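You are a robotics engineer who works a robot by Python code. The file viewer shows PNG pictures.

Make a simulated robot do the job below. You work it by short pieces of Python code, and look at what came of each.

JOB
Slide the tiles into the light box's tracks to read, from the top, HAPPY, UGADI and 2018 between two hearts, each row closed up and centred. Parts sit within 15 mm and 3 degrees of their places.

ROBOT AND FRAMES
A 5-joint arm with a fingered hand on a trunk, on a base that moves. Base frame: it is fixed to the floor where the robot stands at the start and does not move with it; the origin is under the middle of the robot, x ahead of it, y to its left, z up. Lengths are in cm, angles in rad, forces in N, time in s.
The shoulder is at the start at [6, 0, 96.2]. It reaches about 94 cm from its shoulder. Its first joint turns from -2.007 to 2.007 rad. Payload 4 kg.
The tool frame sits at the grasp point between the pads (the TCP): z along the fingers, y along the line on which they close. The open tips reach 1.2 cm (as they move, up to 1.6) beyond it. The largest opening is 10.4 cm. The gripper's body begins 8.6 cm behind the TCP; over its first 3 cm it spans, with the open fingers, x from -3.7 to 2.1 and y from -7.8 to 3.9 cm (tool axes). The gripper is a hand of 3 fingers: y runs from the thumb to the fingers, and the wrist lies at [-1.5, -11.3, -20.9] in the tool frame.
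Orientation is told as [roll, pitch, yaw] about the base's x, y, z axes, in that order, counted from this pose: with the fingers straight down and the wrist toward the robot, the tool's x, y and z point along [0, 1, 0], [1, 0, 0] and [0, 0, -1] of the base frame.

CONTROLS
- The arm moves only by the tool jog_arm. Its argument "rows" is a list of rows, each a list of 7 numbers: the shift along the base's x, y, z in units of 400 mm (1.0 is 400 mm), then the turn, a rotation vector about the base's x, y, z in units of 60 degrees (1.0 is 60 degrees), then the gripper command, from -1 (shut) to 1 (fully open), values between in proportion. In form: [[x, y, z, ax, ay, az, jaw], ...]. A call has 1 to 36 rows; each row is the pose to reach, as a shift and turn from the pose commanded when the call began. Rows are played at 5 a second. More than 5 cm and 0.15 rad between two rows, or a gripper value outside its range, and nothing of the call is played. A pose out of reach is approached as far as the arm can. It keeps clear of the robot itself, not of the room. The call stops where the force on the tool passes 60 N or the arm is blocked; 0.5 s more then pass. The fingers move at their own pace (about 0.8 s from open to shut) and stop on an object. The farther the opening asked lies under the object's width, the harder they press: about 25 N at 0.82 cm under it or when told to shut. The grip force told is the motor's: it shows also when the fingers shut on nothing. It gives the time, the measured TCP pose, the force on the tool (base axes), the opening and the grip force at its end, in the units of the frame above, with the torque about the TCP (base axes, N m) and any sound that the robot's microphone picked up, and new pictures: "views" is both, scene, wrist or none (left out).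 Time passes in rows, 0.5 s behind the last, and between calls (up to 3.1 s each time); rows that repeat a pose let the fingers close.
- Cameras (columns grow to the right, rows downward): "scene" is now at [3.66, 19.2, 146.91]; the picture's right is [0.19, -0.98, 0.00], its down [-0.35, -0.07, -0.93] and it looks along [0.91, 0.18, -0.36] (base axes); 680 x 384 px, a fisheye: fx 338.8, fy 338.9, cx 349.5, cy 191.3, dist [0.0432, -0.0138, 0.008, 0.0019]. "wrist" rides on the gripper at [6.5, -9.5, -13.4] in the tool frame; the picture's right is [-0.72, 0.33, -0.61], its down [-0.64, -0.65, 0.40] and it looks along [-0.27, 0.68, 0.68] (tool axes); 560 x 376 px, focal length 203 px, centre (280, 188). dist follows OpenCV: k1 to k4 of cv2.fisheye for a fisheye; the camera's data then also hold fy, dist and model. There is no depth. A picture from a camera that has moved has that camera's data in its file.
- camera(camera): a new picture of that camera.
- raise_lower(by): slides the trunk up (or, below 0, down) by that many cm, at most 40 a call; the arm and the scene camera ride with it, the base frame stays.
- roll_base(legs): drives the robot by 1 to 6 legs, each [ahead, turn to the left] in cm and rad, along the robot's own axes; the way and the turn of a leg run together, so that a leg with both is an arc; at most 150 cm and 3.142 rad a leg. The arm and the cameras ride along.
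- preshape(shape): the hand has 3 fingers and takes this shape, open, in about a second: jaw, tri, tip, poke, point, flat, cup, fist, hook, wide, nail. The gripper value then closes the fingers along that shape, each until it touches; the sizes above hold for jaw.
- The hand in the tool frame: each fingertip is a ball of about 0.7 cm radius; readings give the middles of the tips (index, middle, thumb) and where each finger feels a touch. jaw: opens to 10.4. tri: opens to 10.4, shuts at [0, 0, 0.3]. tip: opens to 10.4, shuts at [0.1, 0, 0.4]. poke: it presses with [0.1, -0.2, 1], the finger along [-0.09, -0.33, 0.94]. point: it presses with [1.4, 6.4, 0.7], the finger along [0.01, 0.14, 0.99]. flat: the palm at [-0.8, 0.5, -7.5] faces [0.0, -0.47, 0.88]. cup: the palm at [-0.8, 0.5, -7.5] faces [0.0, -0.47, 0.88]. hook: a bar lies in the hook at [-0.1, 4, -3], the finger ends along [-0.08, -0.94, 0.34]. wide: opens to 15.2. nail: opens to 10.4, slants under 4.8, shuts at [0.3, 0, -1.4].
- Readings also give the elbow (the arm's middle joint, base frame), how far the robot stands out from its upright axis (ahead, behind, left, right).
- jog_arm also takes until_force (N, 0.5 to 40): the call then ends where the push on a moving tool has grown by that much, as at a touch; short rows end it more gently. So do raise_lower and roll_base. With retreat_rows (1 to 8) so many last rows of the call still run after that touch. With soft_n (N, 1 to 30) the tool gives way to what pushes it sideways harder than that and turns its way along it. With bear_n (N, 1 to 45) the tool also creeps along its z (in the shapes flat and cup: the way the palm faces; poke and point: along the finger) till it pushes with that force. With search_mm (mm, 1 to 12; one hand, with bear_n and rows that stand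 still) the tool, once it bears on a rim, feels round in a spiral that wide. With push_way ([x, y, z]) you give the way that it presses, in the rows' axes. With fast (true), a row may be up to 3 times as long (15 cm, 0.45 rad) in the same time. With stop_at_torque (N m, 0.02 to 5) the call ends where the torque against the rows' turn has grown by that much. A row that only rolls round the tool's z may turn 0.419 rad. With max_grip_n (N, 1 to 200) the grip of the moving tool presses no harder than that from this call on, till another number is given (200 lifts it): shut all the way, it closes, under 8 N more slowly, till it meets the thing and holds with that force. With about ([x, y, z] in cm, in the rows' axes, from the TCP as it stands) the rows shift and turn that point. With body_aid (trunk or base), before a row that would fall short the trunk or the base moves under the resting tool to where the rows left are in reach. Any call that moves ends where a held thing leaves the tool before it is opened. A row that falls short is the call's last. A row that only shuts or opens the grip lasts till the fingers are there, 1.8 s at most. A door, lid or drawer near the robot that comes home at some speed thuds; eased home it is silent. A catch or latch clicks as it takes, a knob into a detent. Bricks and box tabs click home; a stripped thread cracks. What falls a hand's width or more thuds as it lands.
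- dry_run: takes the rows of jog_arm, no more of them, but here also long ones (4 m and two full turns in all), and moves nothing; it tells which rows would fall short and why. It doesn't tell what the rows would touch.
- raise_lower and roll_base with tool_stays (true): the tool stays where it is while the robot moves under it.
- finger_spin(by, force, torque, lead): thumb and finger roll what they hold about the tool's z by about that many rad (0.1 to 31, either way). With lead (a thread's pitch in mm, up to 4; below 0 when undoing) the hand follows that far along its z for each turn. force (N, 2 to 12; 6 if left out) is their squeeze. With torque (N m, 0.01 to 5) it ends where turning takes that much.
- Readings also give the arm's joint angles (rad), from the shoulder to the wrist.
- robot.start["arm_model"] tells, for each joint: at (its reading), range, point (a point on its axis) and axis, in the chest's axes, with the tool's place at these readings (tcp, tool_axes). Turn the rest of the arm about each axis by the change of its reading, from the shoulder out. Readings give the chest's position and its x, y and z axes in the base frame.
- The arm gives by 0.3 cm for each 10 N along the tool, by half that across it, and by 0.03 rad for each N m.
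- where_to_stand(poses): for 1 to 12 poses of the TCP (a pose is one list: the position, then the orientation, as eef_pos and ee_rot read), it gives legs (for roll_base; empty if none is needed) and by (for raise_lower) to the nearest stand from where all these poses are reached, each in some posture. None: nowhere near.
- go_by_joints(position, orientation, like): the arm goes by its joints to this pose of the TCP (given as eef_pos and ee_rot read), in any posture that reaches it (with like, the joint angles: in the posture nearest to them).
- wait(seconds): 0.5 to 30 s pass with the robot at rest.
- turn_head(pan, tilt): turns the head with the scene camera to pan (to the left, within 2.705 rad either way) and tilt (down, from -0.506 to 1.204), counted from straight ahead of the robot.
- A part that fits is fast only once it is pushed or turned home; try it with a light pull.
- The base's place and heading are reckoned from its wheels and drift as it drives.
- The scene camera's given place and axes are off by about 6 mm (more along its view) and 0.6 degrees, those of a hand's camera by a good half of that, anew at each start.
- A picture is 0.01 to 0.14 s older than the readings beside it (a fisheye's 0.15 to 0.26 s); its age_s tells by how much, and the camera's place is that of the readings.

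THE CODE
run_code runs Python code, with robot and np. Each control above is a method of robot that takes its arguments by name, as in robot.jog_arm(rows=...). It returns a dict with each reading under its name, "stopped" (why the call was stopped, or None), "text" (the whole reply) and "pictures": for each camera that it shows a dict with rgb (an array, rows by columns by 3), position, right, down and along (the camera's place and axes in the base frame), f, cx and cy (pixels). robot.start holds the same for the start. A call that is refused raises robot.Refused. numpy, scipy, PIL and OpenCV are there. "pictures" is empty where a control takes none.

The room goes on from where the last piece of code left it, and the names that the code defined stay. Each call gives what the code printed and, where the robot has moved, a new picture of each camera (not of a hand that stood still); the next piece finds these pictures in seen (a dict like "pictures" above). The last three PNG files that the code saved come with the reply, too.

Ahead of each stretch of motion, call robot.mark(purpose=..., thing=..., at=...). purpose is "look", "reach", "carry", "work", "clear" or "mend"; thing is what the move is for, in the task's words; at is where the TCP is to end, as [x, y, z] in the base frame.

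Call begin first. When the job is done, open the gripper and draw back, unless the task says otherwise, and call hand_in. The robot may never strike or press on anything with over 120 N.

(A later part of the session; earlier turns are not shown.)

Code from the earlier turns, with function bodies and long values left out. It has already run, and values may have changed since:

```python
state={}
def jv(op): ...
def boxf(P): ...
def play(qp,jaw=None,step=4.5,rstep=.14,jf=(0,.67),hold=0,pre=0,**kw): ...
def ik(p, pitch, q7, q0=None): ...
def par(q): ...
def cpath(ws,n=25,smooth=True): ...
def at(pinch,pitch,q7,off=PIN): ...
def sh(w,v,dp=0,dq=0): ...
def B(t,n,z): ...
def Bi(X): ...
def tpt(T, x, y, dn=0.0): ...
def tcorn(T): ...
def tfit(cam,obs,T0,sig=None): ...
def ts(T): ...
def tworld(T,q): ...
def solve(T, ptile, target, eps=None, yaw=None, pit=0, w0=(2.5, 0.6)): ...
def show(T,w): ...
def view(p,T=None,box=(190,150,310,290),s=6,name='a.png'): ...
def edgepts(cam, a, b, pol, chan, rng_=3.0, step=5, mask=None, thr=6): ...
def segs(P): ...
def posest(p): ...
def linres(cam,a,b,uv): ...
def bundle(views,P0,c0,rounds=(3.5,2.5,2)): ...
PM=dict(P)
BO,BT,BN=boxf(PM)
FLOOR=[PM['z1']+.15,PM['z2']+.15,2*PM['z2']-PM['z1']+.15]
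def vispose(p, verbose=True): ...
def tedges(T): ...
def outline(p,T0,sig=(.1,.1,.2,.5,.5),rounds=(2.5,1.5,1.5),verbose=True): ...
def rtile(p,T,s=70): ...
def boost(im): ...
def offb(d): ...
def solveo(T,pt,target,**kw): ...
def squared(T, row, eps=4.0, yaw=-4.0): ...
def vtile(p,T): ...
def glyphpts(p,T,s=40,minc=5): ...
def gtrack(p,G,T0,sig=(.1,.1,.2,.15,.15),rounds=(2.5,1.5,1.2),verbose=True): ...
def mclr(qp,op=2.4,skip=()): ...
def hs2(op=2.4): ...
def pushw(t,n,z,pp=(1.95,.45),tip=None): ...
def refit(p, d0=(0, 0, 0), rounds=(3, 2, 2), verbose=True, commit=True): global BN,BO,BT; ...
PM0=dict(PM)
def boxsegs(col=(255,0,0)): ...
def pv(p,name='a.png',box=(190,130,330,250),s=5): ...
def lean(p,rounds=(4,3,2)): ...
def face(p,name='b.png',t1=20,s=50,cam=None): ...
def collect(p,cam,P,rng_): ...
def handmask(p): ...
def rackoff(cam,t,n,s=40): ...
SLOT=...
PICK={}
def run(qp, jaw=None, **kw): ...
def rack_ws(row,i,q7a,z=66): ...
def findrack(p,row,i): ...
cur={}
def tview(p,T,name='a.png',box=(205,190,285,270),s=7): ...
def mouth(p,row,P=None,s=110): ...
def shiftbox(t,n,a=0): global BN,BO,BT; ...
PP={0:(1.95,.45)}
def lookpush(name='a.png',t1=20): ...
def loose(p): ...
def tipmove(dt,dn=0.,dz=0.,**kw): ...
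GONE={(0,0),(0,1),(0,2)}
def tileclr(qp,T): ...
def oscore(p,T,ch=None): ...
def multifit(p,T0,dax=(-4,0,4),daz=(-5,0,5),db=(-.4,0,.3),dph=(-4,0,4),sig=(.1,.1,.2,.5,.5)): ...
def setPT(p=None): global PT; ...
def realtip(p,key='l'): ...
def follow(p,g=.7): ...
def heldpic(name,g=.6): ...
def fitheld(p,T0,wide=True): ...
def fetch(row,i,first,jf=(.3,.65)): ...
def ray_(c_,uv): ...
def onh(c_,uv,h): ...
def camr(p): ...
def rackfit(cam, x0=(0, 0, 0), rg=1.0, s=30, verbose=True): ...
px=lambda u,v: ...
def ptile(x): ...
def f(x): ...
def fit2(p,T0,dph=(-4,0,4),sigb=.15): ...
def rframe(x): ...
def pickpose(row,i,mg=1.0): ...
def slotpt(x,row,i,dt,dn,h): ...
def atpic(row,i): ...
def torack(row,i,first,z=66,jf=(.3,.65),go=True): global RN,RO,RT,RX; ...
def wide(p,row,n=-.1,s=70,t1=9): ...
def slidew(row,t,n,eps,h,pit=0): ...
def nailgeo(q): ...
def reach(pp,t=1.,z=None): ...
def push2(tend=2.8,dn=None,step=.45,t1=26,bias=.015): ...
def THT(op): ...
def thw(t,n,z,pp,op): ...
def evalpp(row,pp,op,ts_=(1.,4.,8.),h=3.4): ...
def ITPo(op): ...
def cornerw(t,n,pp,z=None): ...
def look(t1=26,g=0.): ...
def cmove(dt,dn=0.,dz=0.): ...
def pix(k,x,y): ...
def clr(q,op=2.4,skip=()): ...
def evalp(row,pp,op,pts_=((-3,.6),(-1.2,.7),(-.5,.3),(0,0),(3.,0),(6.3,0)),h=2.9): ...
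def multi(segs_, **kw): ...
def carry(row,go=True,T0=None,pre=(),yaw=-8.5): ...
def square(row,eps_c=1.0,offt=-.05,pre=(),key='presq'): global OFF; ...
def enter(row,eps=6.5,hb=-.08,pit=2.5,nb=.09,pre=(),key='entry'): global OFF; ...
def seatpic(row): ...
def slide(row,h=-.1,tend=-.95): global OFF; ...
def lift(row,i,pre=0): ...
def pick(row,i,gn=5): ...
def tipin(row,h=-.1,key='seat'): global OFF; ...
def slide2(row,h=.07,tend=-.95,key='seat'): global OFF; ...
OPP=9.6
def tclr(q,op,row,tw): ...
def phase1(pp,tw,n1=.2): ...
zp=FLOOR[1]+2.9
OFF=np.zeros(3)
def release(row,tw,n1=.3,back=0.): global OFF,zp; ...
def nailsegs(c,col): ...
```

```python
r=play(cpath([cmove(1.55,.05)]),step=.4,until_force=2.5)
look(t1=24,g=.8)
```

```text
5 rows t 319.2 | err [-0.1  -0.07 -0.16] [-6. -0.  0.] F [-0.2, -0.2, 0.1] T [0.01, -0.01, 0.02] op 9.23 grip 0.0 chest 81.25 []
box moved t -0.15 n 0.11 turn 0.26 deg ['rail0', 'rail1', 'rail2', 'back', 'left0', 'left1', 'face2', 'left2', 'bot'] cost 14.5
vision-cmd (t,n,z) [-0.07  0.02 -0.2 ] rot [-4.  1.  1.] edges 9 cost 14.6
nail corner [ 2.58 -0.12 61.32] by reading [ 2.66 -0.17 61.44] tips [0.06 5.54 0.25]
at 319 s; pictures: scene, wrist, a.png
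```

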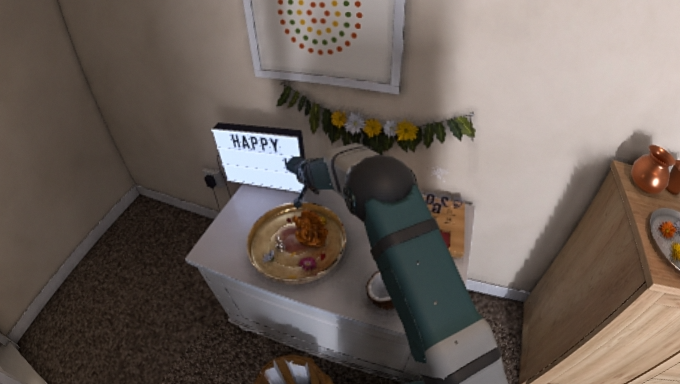

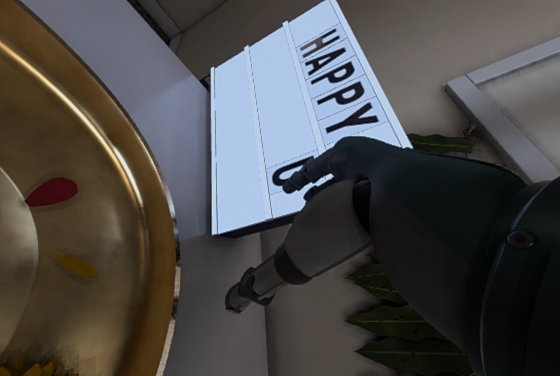

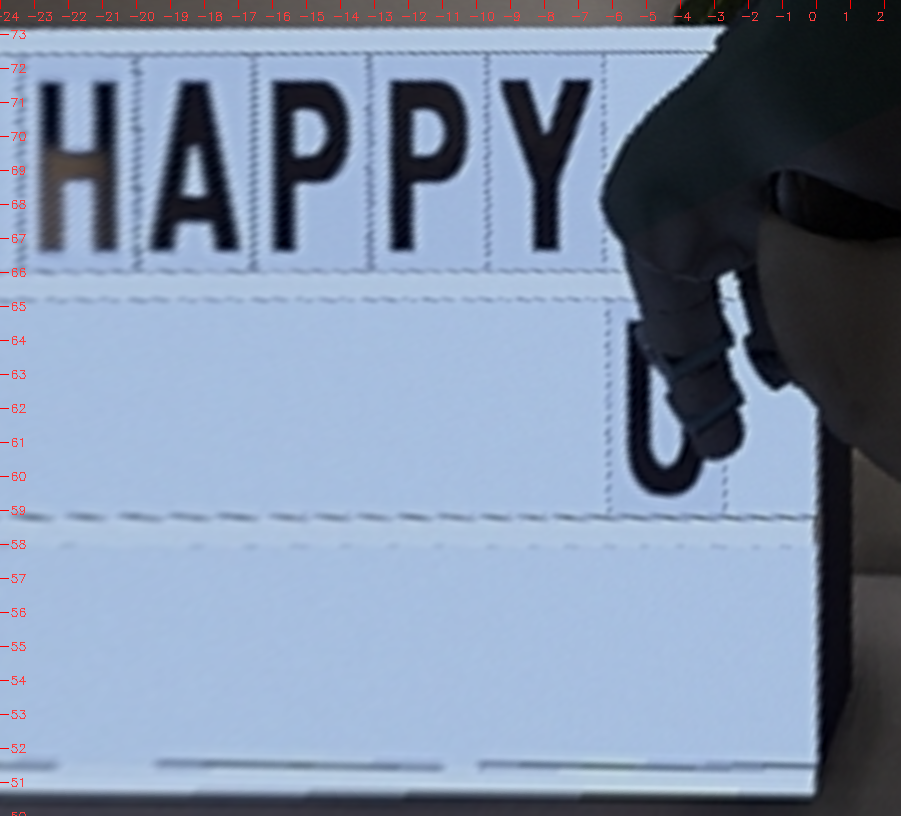

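```python
print(SLOT[1],GONE,PICK[1] if isinstance(PICK,(list,dict)) and 1 in (range(len(PICK)) if isinstance(PICK,list) else PICK) else PICK)
print(Bi(par(state['qc'])[:3]))
first=[cmove(-.5,-1.0,.2),np.r_[B(-5,-4.,64.5),2.4,-.9],np.r_[B(-12,-3.5,65.5),2.7,-1.3]]
torack(1,1,first,go=False)
```

```text
[('U', 4.83, 13.68), ('G', 9.129999999999999, 13.68), ('A', 13.43, 13.68), ('D', 17.729999999999997, 13.68), ('I', 22.03, 13.68)] {(0, 1), (0, 4), (0, 0), (0, 3), (0, 2), (1, 0)} {(0, 0): (np.float64(17.165915287682385), array([110.16, -18.88,  57.69,   3.47,  -2.9 ]), array([18.4 , 18.36, -1.15,  4.94]), array([ 0.26,  1.11,  0.91,  1.45, -2.9 ]), (1.3, 'wr')), (0, 1): (np.float64(15.693654142594031), array([113.19, -15.82,  57.69,   3.5 ,  -2.85]), array([17.19, 17.18,  0.55,  5.98]), array([ 0.18,  1.18,  0.77,  1.54, -2.85]), (1.0, 'wr')), (0, 2): (np.float64(18.662261912099495), array([116.22, -12.75,  57.69,   3.45,  -2.75]), array([20.46, 20.45, -0.4 ,  7.19]), array([ 0.11,  1.19,  0.76,  1.5 , -2.75]), (1.0, 'wr')), (0, 3): (np.float64(18.821582511131698), array([119.24,  -9.69,  57.68,   3.45,  -2.7 ]), array([20.78, 20.75,  0.87,  7.82]), array([ 0.05,  1.28,  0.58,  1.59, -2.7 ]), (1.3, 'wr')), (0, 4): (np.float64(15.240577247989343), array([120.55,  -4.99,  57.48,   3.52,  -2.79]), array([16.99, 16.4 ,  4.3 ,  6.99]), array([-0.03,  1.37,  0.43,  1.73, -2.79]), (2.7, 'wr')), (1, 0): (np.float64(23.05720458004496), array([112.22, -20.44,  57.49,   3.38,  -2.95]), array([24.01, 23.56, -4.36,  3.82]), array([ 0.26,  1.12,  0.89,  1.37, -2.95]), (1.0, 'wr')), (1, 1): (np.float64(21.643574573419265), array([114.95, -17.11,  57.49,   3.4 ,  -2.91]), array([22.69, 22.54, -2.48,  4.19]), array([ 0.19,  1.16,  0.8 ,  1.43, -2.91]), (1.2, 'wr')), (1, 2): (np.float64(22.005750344155498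), array([117.67, -13.79,  57.49,   3.4 ,  -2.95]), array([22.62, 22.43,  2.73,  2.44]), array([ 0.13,  1.19,  0.75,  1.46, -2.95]), (1.9, 'wr')), (1, 3): (np.float64(21.574416996229875), array([120.42, -10.46,  57.49,   3.4 ,  -2.79]), array([22.99, 22.98, -0.77,  5.67]), array([ 0.05,  1.28,  0.58,  1.54, -2.79]), (1.1, 'wr')), (1, 4): (np.float64(22.86483067831956), array([123.14,  -7.13,  57.49,   3.38,  -2.75]), array([24.25, 24.24,  0.6 ,  5.54]), array([-0.01,  1.36,  0.42,  1.6 , -2.75]), (2.2, 'wr')), (2, 0): (np.float64(32.570987767879856), array([113.47, -24.25,  57.49,   3.22,  -2.95]), array([33.39, 32.59, -6.47,  3.28]), array([ 0.3 ,  1.1 ,  0.93,  1.19, -2.95]), (1.1, 'wr')), (2, 1): (np.float64(31.089500016985003), array([116.2 , -20.93,  57.49,   3.24,  -2.95]), array([31.68, 31.46, -3.31,  2.37]), array([ 0.23,  1.13,  0.87,  1.24, -2.95]), (1.0, 'cam')), (2, 2): (np.float64(29.86015380786205), array([118.93, -17.61,  57.49,   3.26,  -2.91]), array([30.46, 30.39, -1.85,  2.4 ]), array([ 0.17,  1.18,  0.77,  1.31, -2.91]), (1.0, 'cam')), (2, 3): (np.float64(31.07024898871774), array([121.65, -14.28,  57.49,   3.24,  -2.87]), array([31.57, 31.56, -0.66,  2.01]), array([ 0.1 ,  1.2 ,  0.73,  1.31, -2.87]), (1.0, 'wr')), (2, 4): (np.float64(29.86634837654005), array([124.39, -10.96,  57.49,   3.26,  -2.79]), array([30.63, 30.61, -1.03,  3.05]), array([ 0.04,  1.32,  0.49,  1.45, -2.79]), (1.0, 'wr')), (2, 5): (np.float64(32.47533680341421), array([127.1 ,  -7.63,  57.49,   3.22,  -2.79]), array([32.81, 32.77,  1.41,  1.36]), array([-0.02,  1.36,  0.42,  1.44, -2.79]), (1.4, 'cam'))}
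[-2.01 -3.98 60.58]
{'box': (2.1, 'mid'), 'wall': (2.5, 'wr'), 'idol': (2.6, 'cam'), 'plate': (5.2, 'thumb'), 'table': (8.0, 'thumb'), 'coco': (11.9, 'i2')}
lowest tip over the rack 59.8
at 319 s; pictures: none, as the robot has not moved
```

```python
ws,wg=rack_ws(1,1,first[-1][4]);qp=cpath(first+ws);c_=mclr(qp[:75],9.6,skip=('i1',));print(c_)
assert min(v[0] for v in c_.values())>.2
torack(1,1,first)
```

```text
{'box': (1.6, 'i2'), 'wall': (9.3, 'thumb'), 'idol': (2.6, 'cam'), 'plate': (4.1, 'thumb'), 'table': (7.1, 'thumb'), 'coco': (21.0, 'wr')}
{'box': (2.1, 'mid'), 'wall': (2.5, 'wr'), 'idol': (2.6, 'cam'), 'plate': (5.2, 'thumb'), 'table': (8.0, 'thumb'), 'coco': (11.9, 'i2')}
lowest tip over the rack 59.8
22 rows t 324.2 | err [ 0.1   0.16 -0.21] [-1. -3. 10.] F [-0.4, -0.2, -0.2] T [-0.01, 0.0, -0.03] op 2.2 grip 0.0 chest 81.25 []
rack at t 0.31 n -1.46 turn 4.88 deg, 8 labels, rms 0.01
rack at t 0.53 n -1.48 turn 5.43 deg, 8 labels, rms 0.02
4 rows t 325.4 | err [0.1  0.03 0.13] [ 1. -3. 12.] F [0.1, -0.3, 0.3] T [-0.03, 0.0, 0.01] op 2.2 grip 0.0 chest 81.25 []
rack at t 0.30 n -1.38 turn 4.76 deg, 9 labels, rms 0.05
pinch from slot middle [ 1.05 -0.11  3.7 ] read h 3.83 [0.04 1.95 0.47] [-0.05 -2.02  0.34]
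at 325 s; pictures: scene, wrist, a.png
```

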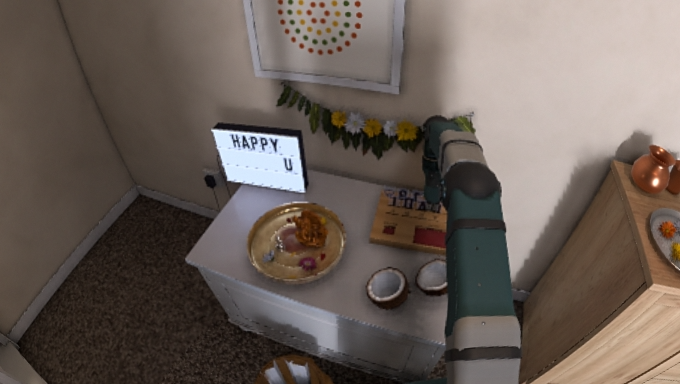

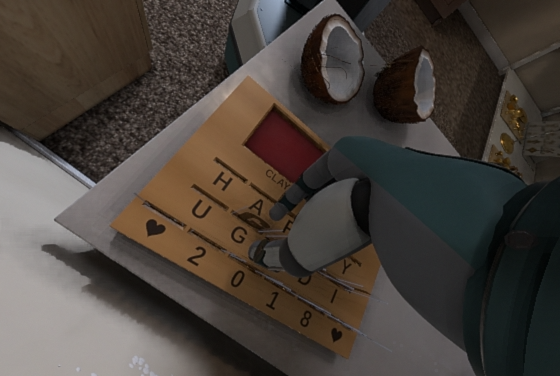

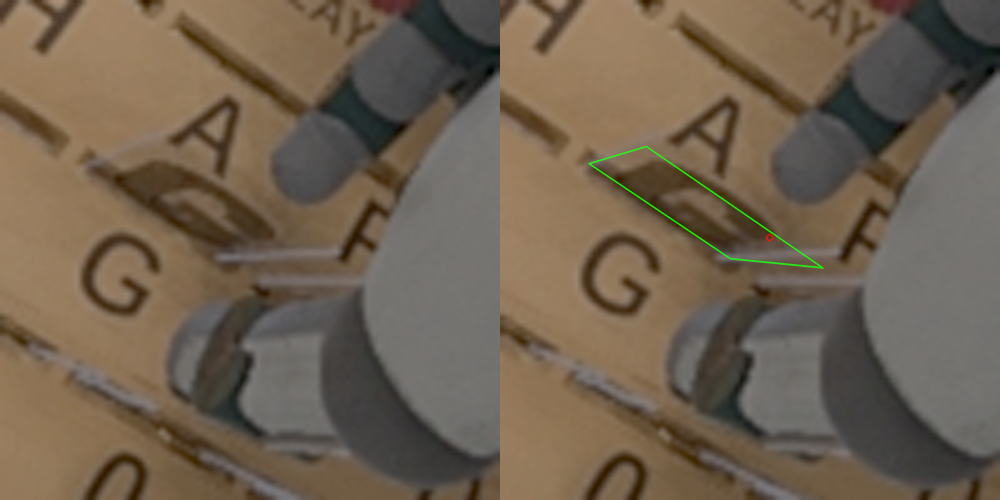

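```python
ok=pick(1,1);print(ok)
```

```text
cock [22.7 22.5 -2.6  4.2]
2 rows t 326.9 | err [-0.02  0.22 -0.03] [-1. -4. 10.] F [-0.6, 0.6, 1.0] T [0.04, 0.06, -0.05] op 0.0 grip 5.1 chest 81.25 ['touch: [[0.09, 0.16, 0.64], -, [0.16, -0.3, -0.37]]']
[[0.11, 0.61, 0.4], [-0.88, -0.45, -5.02], [0.0, -0.7, 0.26]]
8 rows t 328.8 | err [ 0.12  0.05 -0.13] [-1. -5.  4.] F [-0.3, -0.8, -0.1] T [0.0, -0.02, 0.03] op 0.0 grip 5.1 chest 81.25 ['touch: [[0.11, 0.08, 0.36], -, [0.08, 0.02, 0.26]]']
[[0.15, 0.48, 0.48], [-0.92, -0.24, -5.63], [0.0, -0.7, 0.29]]
rack at t 0.45 n -1.34 turn 5.37 deg, 12 labels, rms 0.03
True
at 329 s; pictures: scene, wrist, b.png
```

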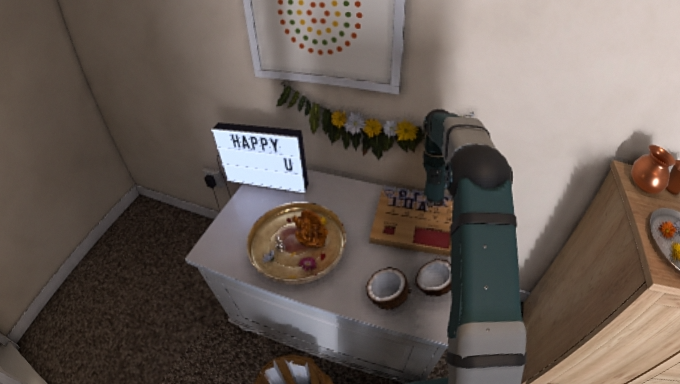

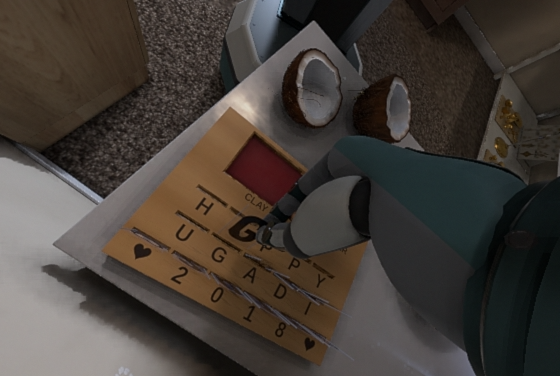

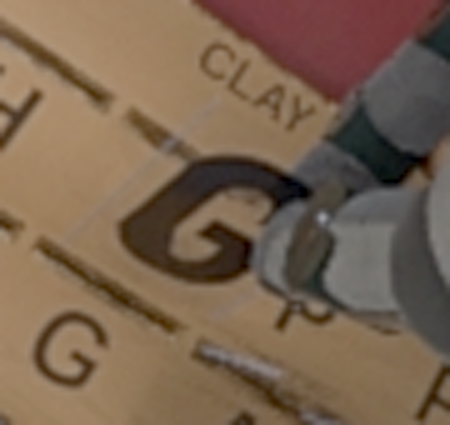

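```python
carry(1)
```

```text
{'box': (5.6, 'thumb'), 'wall': (2.6, 'i3'), 'idol': (9.2, 't3'), 'plate': (9.8, 'thumb'), 'table': (9.6, 'thumb'), 'coco': (10.6, 'i2')}
tile lowest 56.1 to other tiles (0.92, (1, 2, 0)) max t -1.09
34 rows t 336.1 | err [ 0.1  -0.04 -0.04] [-2. -2.  1.] F [0.2, -0.7, 0.3] T [0.0, -0.01, 0.05] op 0.0 grip 3.9 chest 81.25 ['touch: [[0.09, 0.0, 0.47], -, [0.08, -0.09, 0.47]]']
box moved t 0.07 n -0.08 turn -0.03 deg ['rail0', 'rail1', 'rail2', 'toplip', 'topb', 'back', 'face0', 'face1', 'face2', 'bot'] cost 12.2
vision-cmd (t,n,z) [0.05 0.21 0.04] rot [-3. -1.  2.] edges 10 cost 12.1
fit 46.4 ax 4.0 az 5.0 phi 6.7 a 2.75 b 1.35 {'L': 14.3, 'To': 5.3, 'Bo': 7.0, 'R': 2.8}
seen: eps,yaw,pit [ 35.2 -11.2  -0.8] pinch [-6.6   1.08 62.08] {'TL': array([-5.17,  1.63, 64.73]), 'BL': array([-1.31,  1.54, 59.26]), 'BR': array([-4.12,  0.86, 57.29]), 'TR': array([-7.98,  0.95, 62.76])}
at 336 s; pictures: scene, wrist, a.png
```

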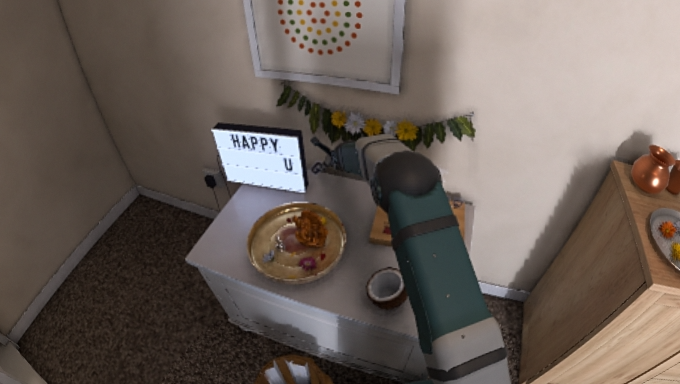

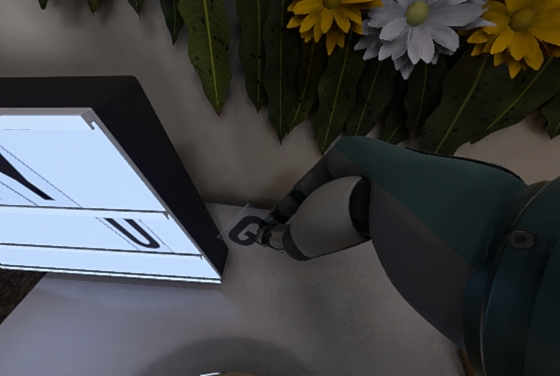

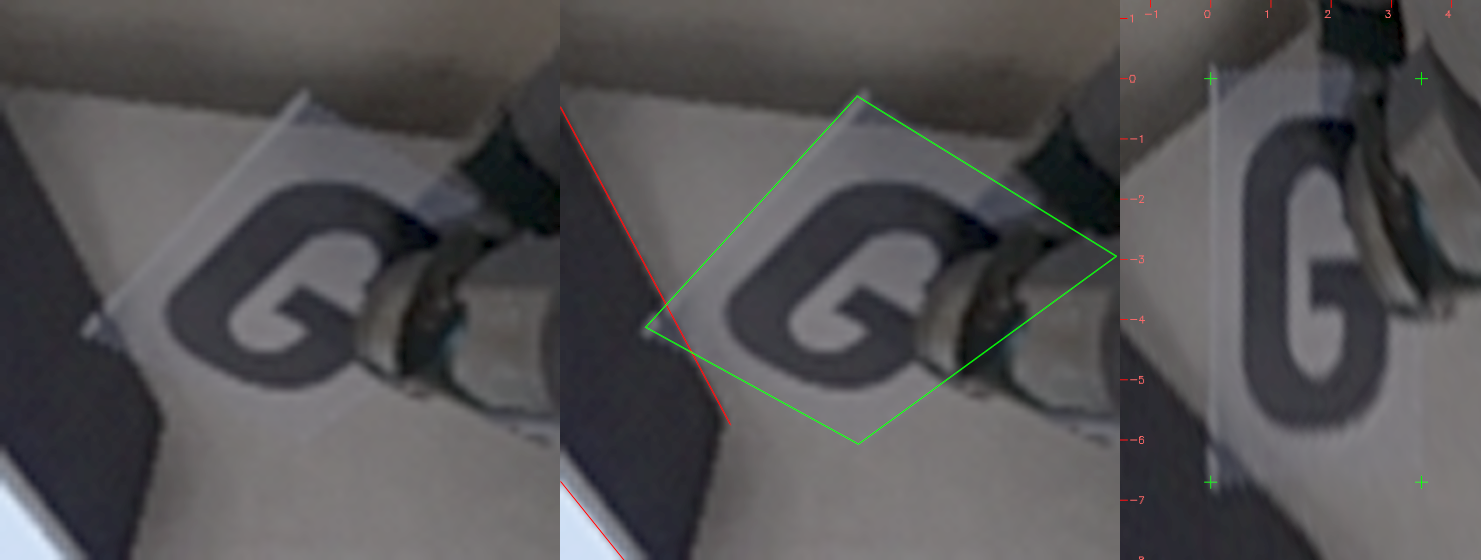

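```python
square(1)
```

```text
q [-0.21  1.06  1.01  0.23  1.05] e 0.01 eps,yaw,pit [ 1.  -6.8 -7.2] pinch [-2.77  1.69 64.51] TL [-0.06  2.18 65.86] BL [ 0.06  1.35 59.21] BR [-3.42  0.93 59.21]
expect ax 4.0 az 5.0 phi 37.2 a 2.75 b 1.35
17 rows t 340.0 | err [ 0.06  0.01 -0.14] [-9. -1.  3.] F [0.8, -0.1, 0.2] T [0.02, 0.0, -0.04] op 0.0 grip 4.3 chest 81.25 ['touch: [[0.06, 0.03, 0.44], -, [0.09, -0.13, 0.38]]']
box moved t 0.07 n 0.04 turn -0.12 deg ['rail0', 'rail1', 'rail2', 'toplip', 'topb', 'back', 'face0', 'left1', 'face2', 'left2', 'bot'] cost 4.3
vision-cmd (t,n,z) [ 0.    0.15 -0.1 ] rot [-7. -1.  3.] edges 11 cost 4.5
fit 44.4 ax 5.7 az 5.0 phi 37.5 a 2.84 b 1.39 {'L': 5.9, 'To': 9.8, 'Bo': 10.9, 'R': 1.4}
glyph ax 5.8 az 5.9 phi 37.0 a 2.82 b 1.43 n 164 of 594 mad 0.15
seen: eps,yaw,pit [ 6.1 -1.2  3.5] pinch [-3.7  -1.03 64.17] {'TL': array([-1.04, -1.05, 65.88]), 'BL': array([-0.33, -0.64, 59.23]), 'BR': array([-3.81, -0.71, 58.85]), 'TR': array([-4.51, -1.13, 65.5 ])}
at 340 s; pictures: scene, wrist, a.png
```

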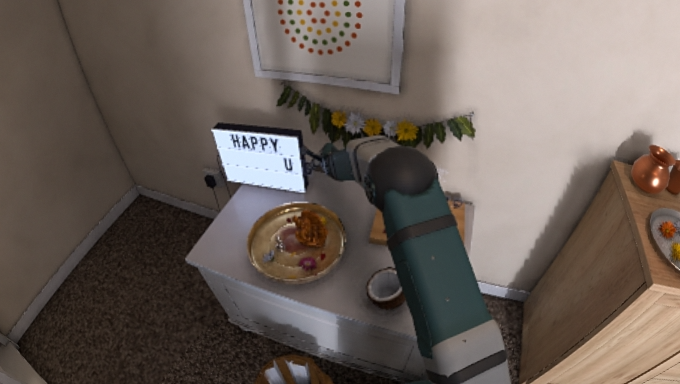

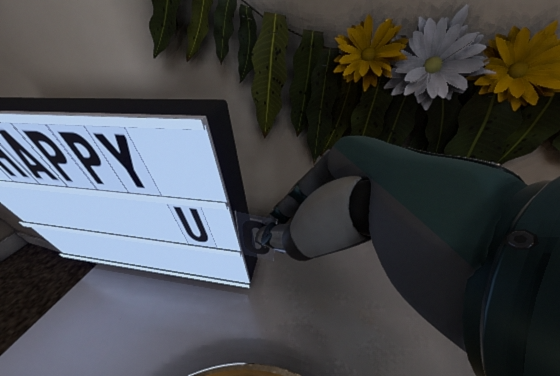

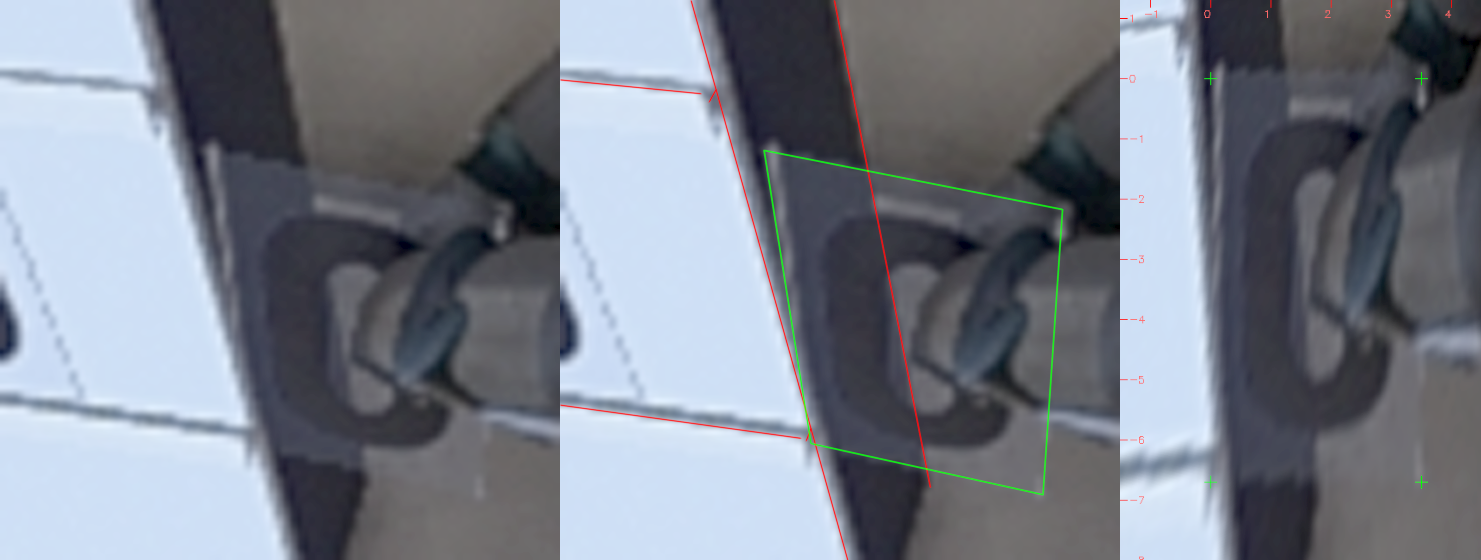

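```python
enter(1)
```

```text
q [-0.22  1.    1.24 -0.09  0.98] e 0.01 eps,yaw,pit [ 6.5 -1.7  2.5] pinch [-2.96 -0.32 63.47] TL [-0.31 -0.29 65.19] BL [ 0.45 -0.   58.54] BR [-3.03 -0.11 58.14]
6 rows t 341.6 | err [-0.02 -0.05  0.01] [-7. -1.  5.] F [-0.1, -0.4, 1.5] T [-0.01, -0.01, 0.04] op 0.0 grip 4.1 chest 81.25 ['touch: [[0.09, -0.08, 0.46], -, [0.06, -0.1, 0.35]]']
box moved t -0.03 n -0.03 turn 0.08 deg ['rail0', 'rail1', 'rail2', 'toplip', 'topb', 'back', 'face0', 'face2', 'left2', 'bot'] cost 4.1
vision-cmd (t,n,z) [-0.02  0.08  0.04] rot [-7. -1.  4.] edges 10 cost 4.3
fit 40.7 ax 5.3 az 5.5 phi 36.5 a 2.80 b 1.43 {'L': 3.8, 'To': 9.8, 'Bo': 9.5, 'R': 1.9}
glyph ax 5.1 az 5.7 phi 36.4 a 2.83 b 1.42 n 130 of 594 mad 0.15
free seen: eps,yaw,pit [ 6.3 -1.5  2.8] pinch [-2.96 -0.23 63.51] {'TL': array([-0.31, -0.22, 65.22]), 'BL': array([ 0.42,  0.1 , 58.57]), 'BR': array([-3.05,  0.01, 58.18]), 'TR': array([-3.78, -0.32, 64.84])}
seen: eps,yaw,pit [ 7.1 -1.8  2.3] pinch [-2.96 -0.23 63.51] {'TL': array([-0.35, -0.2 , 65.28]), 'BL': array([ 0.48,  0.07, 58.63]), 'BR': array([-2.99, -0.04, 58.2 ]), 'TR': array([-3.82, -0.31, 64.84])}
bottom edge over floor at the mouth -0.01 (free -0.06)
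at 342 s; pictures: scene, wrist, a.png, b.png
```

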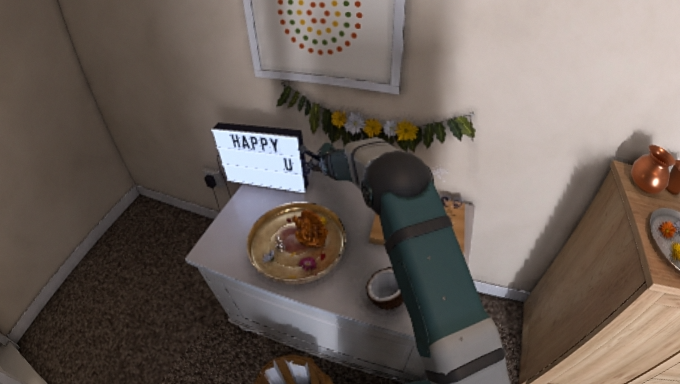

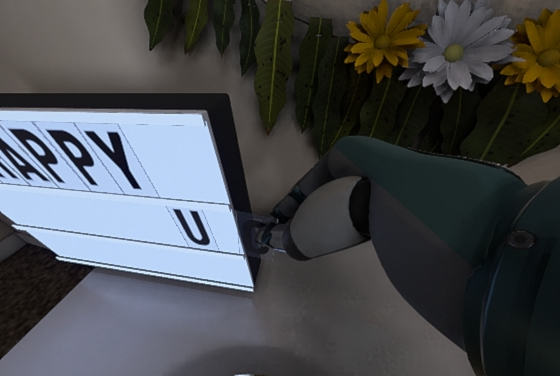

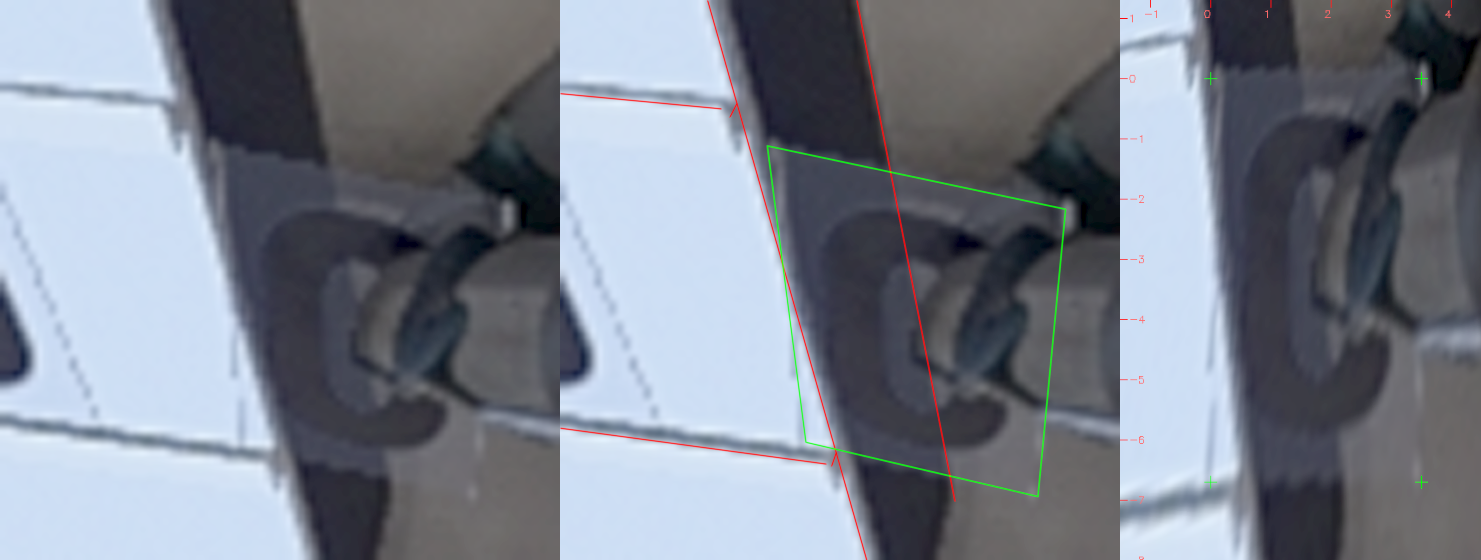

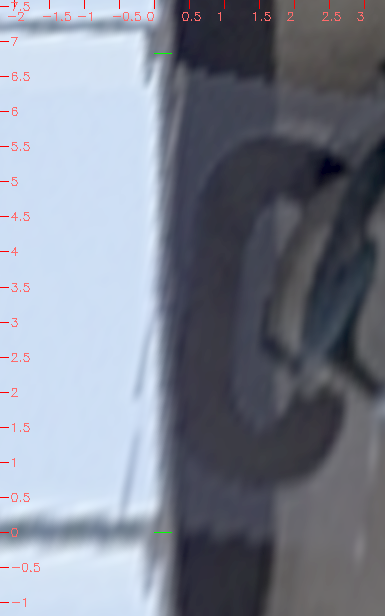

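```python
tipin(1,h=-.04)
```

```text
q [-0.22  1.01  1.19 -0.    0.99] e 0.01 eps,yaw,pit [ 5.3 -2.4  0. ] pinch [-2.93 -0.01 63.47] TL [-0.24  0.11 65.13] BL [ 0.38  0.11 58.46] BR [-3.1  -0.03 58.14]
q [-0.23  1.03  1.14  0.05  0.94] e 0.01 eps,yaw,pit [ 2.8 -0.3  0. ] pinch [-2.28  0.   63.65] TL [ 0.48  0.02 65.2 ] BL [ 0.8   0.02 58.5 ] BR [-2.69  0.   58.33]
5 rows t 342.8 | err [ 0.07 -0.07 -0.09] [-2. -0.  3.] F [-0.2, -1.0, 2.6] T [0.01, -0.01, 0.0] op 0.0 grip 4.1 chest 81.25 ['touch: [[0.05, -0.02, 0.38], -, [0.07, -0.09, 0.4]]']
box moved t -0.02 n 0.06 turn 0.07 deg ['rail0', 'rail1', 'rail2', 'toplip', 'topb', 'back', 'face0', 'face2', 'left2', 'bot'] cost 6.2
vision-cmd (t,n,z) [0.06 0.12 0.03] rot [-1. -1.  2.] edges 10 cost 6.3
fit 47.0 ax 8.5 az 6.5 phi 34.8 a 2.72 b 1.41 {'L': 12.9, 'To': 5.6, 'Bo': 10.3, 'R': 1.6}
glyph ax 7.6 az 6.5 phi 35.1 a 2.81 b 1.38 n 224 of 594 mad 0.15
free seen: eps,yaw,pit [ 2.8 -0.2  0.1] pinch [-2.22  0.1  63.68] {'TL': array([ 0.54,  0.11, 65.23]), 'BL': array([ 0.86,  0.12, 58.53]), 'BR': array([-2.63,  0.1 , 58.36]), 'TR': array([-2.96,  0.09, 65.06])}
seen: eps,yaw,pit [5.  2.2 0.6] pinch [-2.22  0.1  63.68] {'TL': array([ 0.41, -0.02, 65.31]), 'BL': array([ 1.  ,  0.04, 58.64]), 'BR': array([-2.49,  0.18, 58.33]), 'TR': array([-3.07,  0.11, 65.01])}
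bottom edge over floor at the mouth -0.04 (free -0.09)
at 343 s; pictures: scene, wrist, a.png, b.png
```

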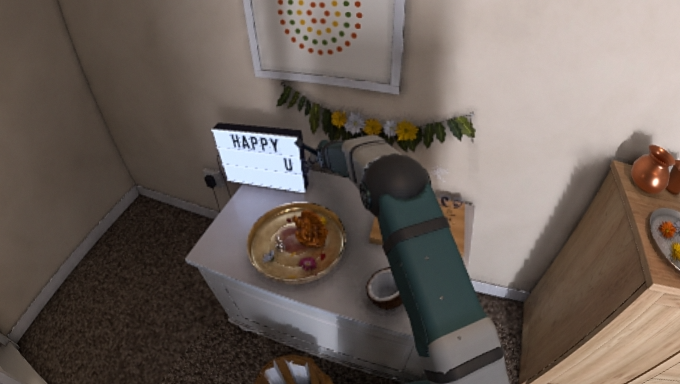

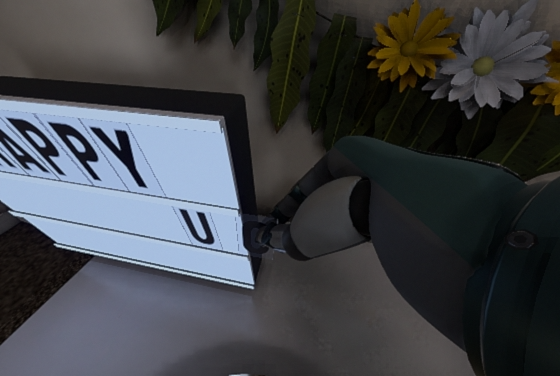

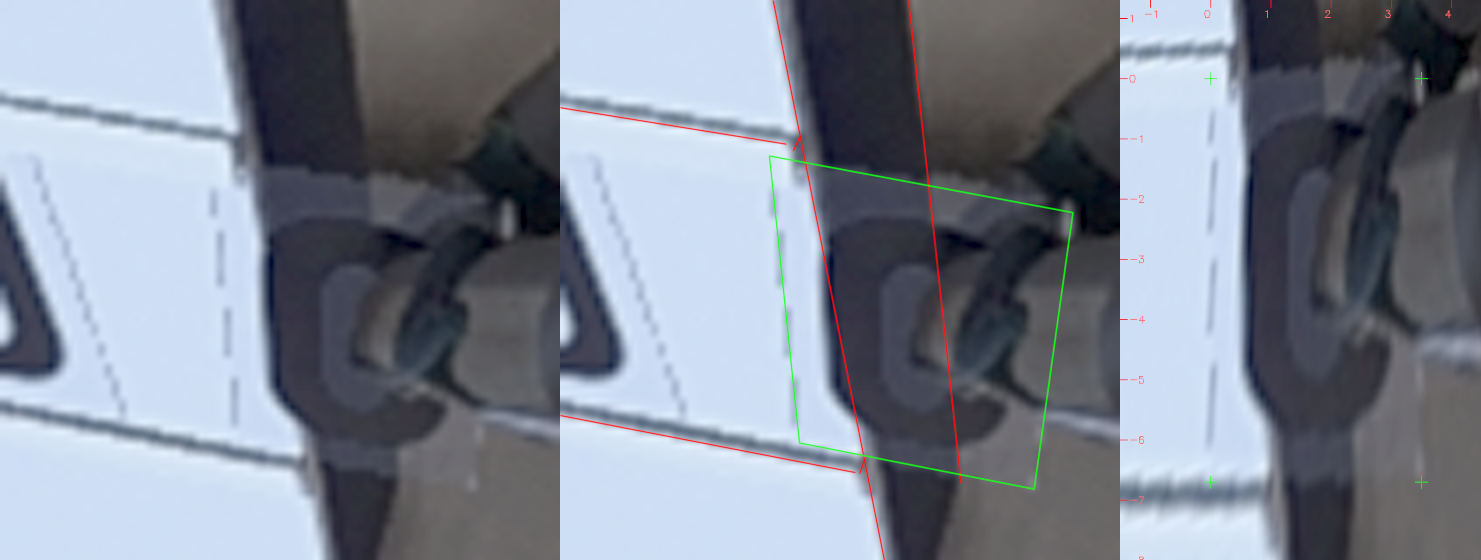

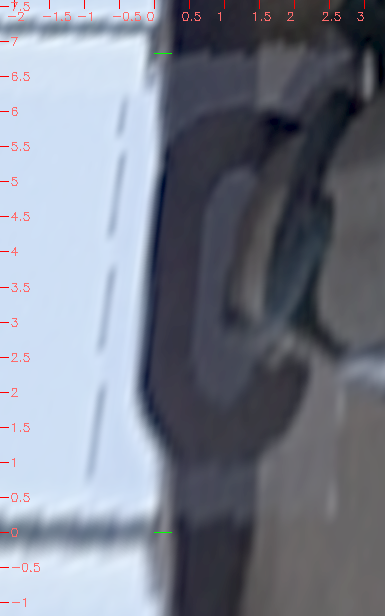

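```python
slide2(1,h=.07,tend=-.9)
```

```text
q [-0.23  1.02  1.14  0.05  0.95] e 0.01 eps,yaw,pit [ 3.  -0.4  0. ] pinch [-2.12 -0.05 63.81] TL [ 0.64 -0.03 65.37] BL [ 0.99 -0.03 58.67] BR [-2.51 -0.05 58.49]
q [-0.24  1.04  1.1   0.08  0.94] e 0.01 eps,yaw,pit [2.6 0.6 0. ] pinch [-0.95 -0.14 63.9 ] TL [ 1.82 -0.17 65.44] BL [ 2.12 -0.17 58.75] BR [-1.38 -0.13 58.59]
7 rows t 344.6 | err [ 0.11  0.01 -0.14] [-5.  2.  7.] F [0.2, -0.2, 0.0] T [-0.02, -0.01, -0.03] op 0.0 grip 3.7 chest 81.24 ['touch: [[0.12, 0.01, 0.36], -, [-0.02, -0.1, 0.38]]']
box moved t -0.07 n 0.03 turn 0.07 deg ['rail0', 'rail1', 'rail2', 'toplip', 'topb', 'back', 'face0', 'left1', 'face2', 'left2', 'bot'] cost 6.4
vision-cmd (t,n,z) [ 0.08  0.15 -0.05] rot [-4.  2.  5.] edges 11 cost 6.5
seen: eps,yaw,pit [2.3 0.9 0.1] pinch [-0.82 -0.01 63.85] {'TL': array([ 1.94, -0.05, 65.38]), 'BL': array([ 2.22, -0.05, 58.68]), 'BR': array([-1.28,  0.01, 58.54]), 'TR': array([-1.55,  0.  , 65.24])}
at 345 s; pictures: scene, wrist, a.png, b.png
```

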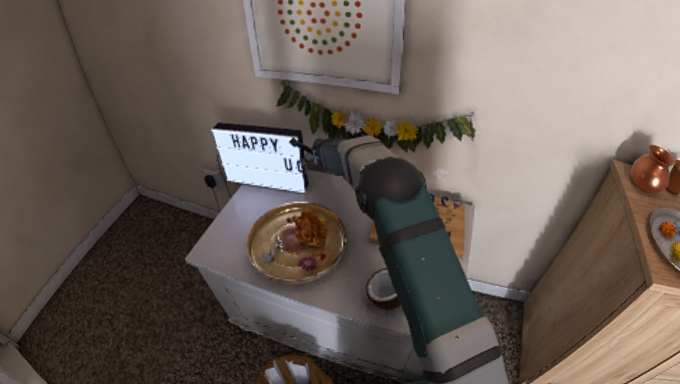

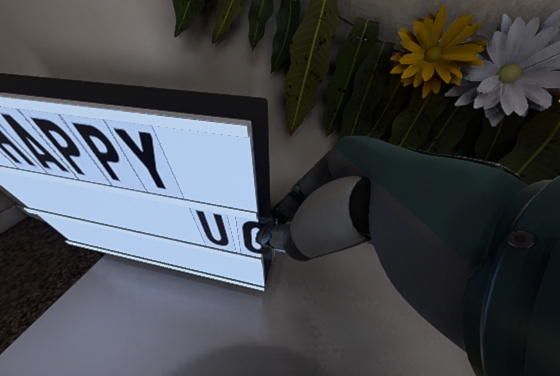

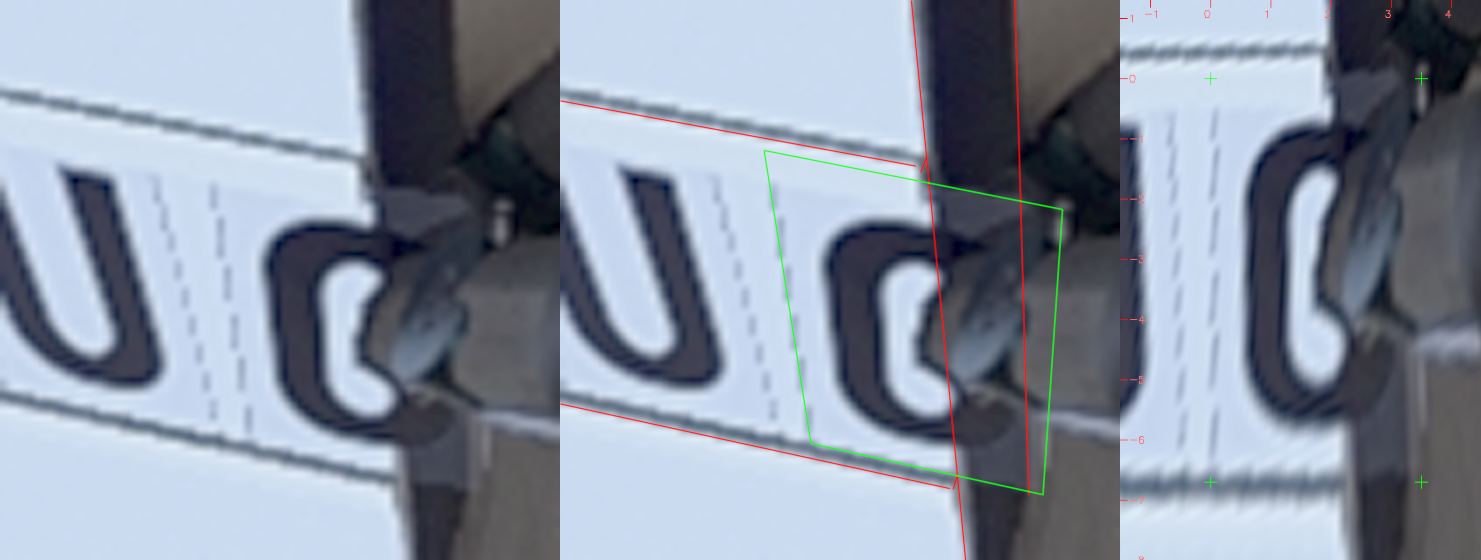

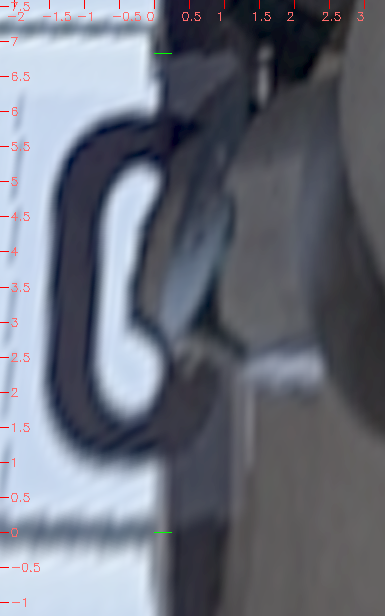

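```python
def boxdisp():
    O0,t0,n0=boxf(PM0);c=BO+15*BT+1.9*BN-(O0+15*t0+1.9*n0);e=BO-O0
    print('box from start: end t %.2f n %.2f, middle t %.2f n %.2f, turn %.1f'%(e@t0,e@n0,c@t0,c@n0,np.degrees(PM['ba']-PM0['ba'])))
def release(row,tw,n1=.3,back=0.,pp=None,go=True,cl=.15):
    global OFF,zp
    setPT();OFF=.03*BN;zp=FLOOR[row]+(2.9 if row<2 else 3.6);w0=par(state['qc']);pp=pp or PP[row];cur['pp']=pp
    wS=pushw(tw-1.6,n1+.05,zp,pp);w1=sh(w0,-back*BT);wm=sh(w1,-1.9*BT-.2*BN)
    g=nailgeo(ik(pushw(-.8,-.4,zp,pp)[:3],*pp)[0]);dp=g[0];ex=g[2]
    w2=[pushw(tw-.7,n1,zp,pp),pushw(-ex-cl,-.02,zp,pp)]
    w3=[pushw(-ex-.4,-.18,zp,pp),pushw(-ex-.33,-dp[1]+.25,zp,pp),pushw(-dp[0]-.5,-dp[1]-.14,zp,pp)]
    ppm=(wm[3:]+wS[3:])/2;wmid=at(B(tw-2.2,.9,zp+1.4),*ppm,ITPo(6.5))
    sg=([dict(ws=[w1],hold=1)] if back else [])+[dict(jaw=jv(2.8),hold=1),dict(ws=[wm,wmid,wS],step=2.2,jaw=jv(OPP),jf=(.15,.8)),dict(ws=w2,step=.4,hold=1),dict(ws=w3,step=.35)]
    qs,n_=multi(sg,dry=True);k=(30 if back else 4)+20;c_=mclr(qs[k:],7.,skip=('i1',));print(n_,c_,min(tclr(q,OPP,row,tw)[0] for q in qs[k+10:k+52]),'reach',dp.round(2),round(ex,2),'ramp %.0f'%g[1])
    assert min(v[0] for v in c_.values())>-.2
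    if not go:return
    robot.mark(purpose='work',thing='let go of the tile and push it along its track',at=[float(x) for x in w3[-1][:3]])
    r=multi(sg);look(t1=24,g=.7);boxdisp()
boxdisp()
release(1,-1.45,go=False)
```

```text
box from start: end t 2.40 n -0.49, middle t 2.29 n 0.20, turn -2.6
28 {'box': (1.4, 'i2'), 'wall': (3.2, 'i2'), 'idol': (2.3, 'cam'), 'plate': (4.3, 'thumb'), 'table': (7.2, 'thumb'), 'coco': (19.1, 'wr')} (0.76, 'i1') reach [0.13 0.92] 0.72 ramp 50
at 345 s; pictures: none, as the robot has not moved
```

```python
release(1,-1.45)
```

```text
28 {'box': (1.4, 'i2'), 'wall': (3.2, 'i2'), 'idol': (2.3, 'cam'), 'plate': (4.3, 'thumb'), 'table': (7.2, 'thumb'), 'coco': (19.1, 'wr')} (0.76, 'i1') reach [0.13 0.92] 0.72 ramp 50
28 rows t 351.5 | err [ 0.03  0.02 -0.03] [-3.  4.  4.] F [0.8, -0.1, -0.5] T [-0.02, 0.02, 0.04] op 9.44 grip 0.1 chest 81.25 []
box moved t 0.06 n 0.00 turn 0.02 deg ['rail0', 'rail1', 'rail2', 'back', 'left1', 'face2', 'left2', 'bot'] cost 14.0
vision-cmd (t,n,z) [ 0.09  0.01 -0.05] rot [-3.  5.  4.] edges 8 cost 14.1
nail corner [-0.42 -0.17 61.2 ] by reading [-0.41 -0.14 61.19] tips [0.01 5.49 0.4 ]
box from start: end t 2.44 n -0.48, middle t 2.34 n 0.20, turn -2.6
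at 352 s; pictures: scene, wrist, a.png
```

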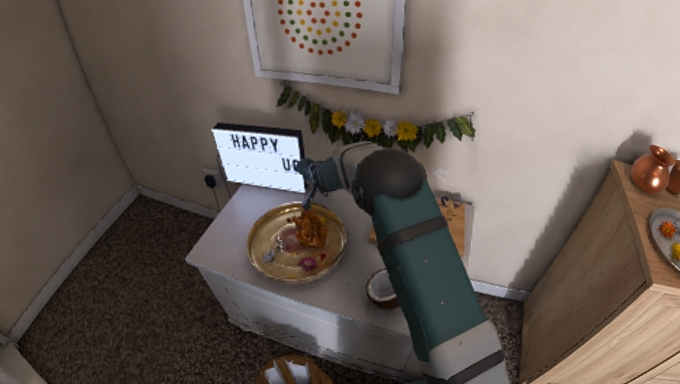

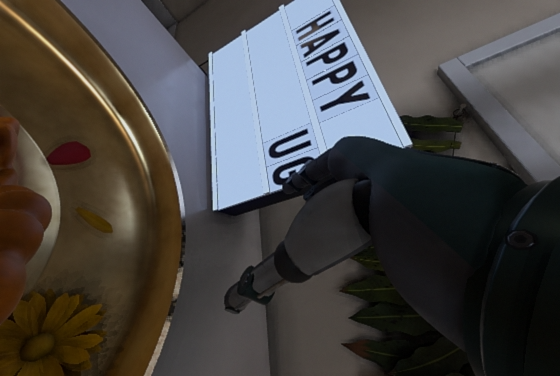

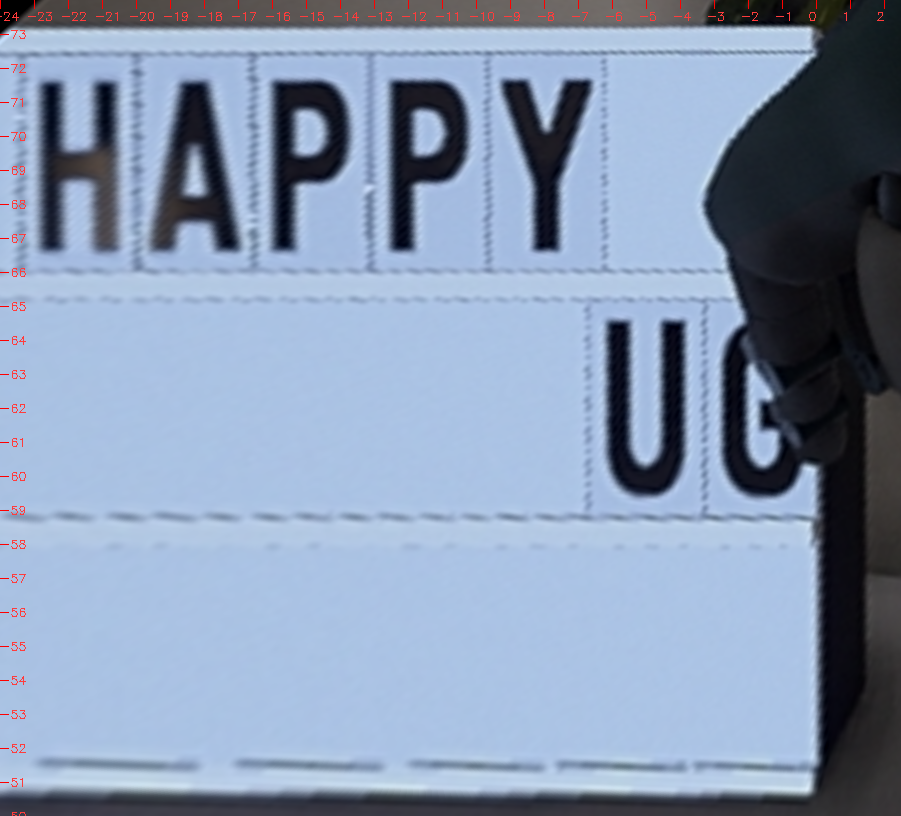

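```python
def pushto(tend,n0=-.04,slope=.022,t1=24,step=.4,g=.8):
    t,n,z=cur['nc'];d0=max(-.15-t,.25) if t<0 else .3
    ws=[cmove(d0,n0-n),cmove(tend-t,n0-n+slope*(tend-t-d0))]
    r=play(cpath(ws),step=step,until_force=2.5);look(t1=t1,g=g);boxdisp()
pushto(2.8)
```

```text
10 rows t 354.0 | err [-0.01 -0.08 -0.  ] [-3.  6.  3.] F [0.7, -0.6, 0.3] T [0.01, -0.03, 0.02] op 9.29 grip 0.1 chest 81.25 []
box moved t -0.05 n 0.42 turn 1.07 deg ['rail0', 'rail1', 'rail2', 'back', 'left0', 'left1', 'face2', 'left2', 'bot'] cost 14.0
vision-cmd (t,n,z) [ 0.03  0.05 -0.04] rot [-2.  7.  1.] edges 9 cost 14.9
nail corner [ 2.78 -0.28 61.22] by reading [ 2.87 -0.37 61.26] tips [0.12 5.5  0.3 ]
box from start: end t 2.38 n -0.15, middle t 2.32 n 0.32, turn -1.8
at 354 s; pictures: scene, wrist, a.png
```

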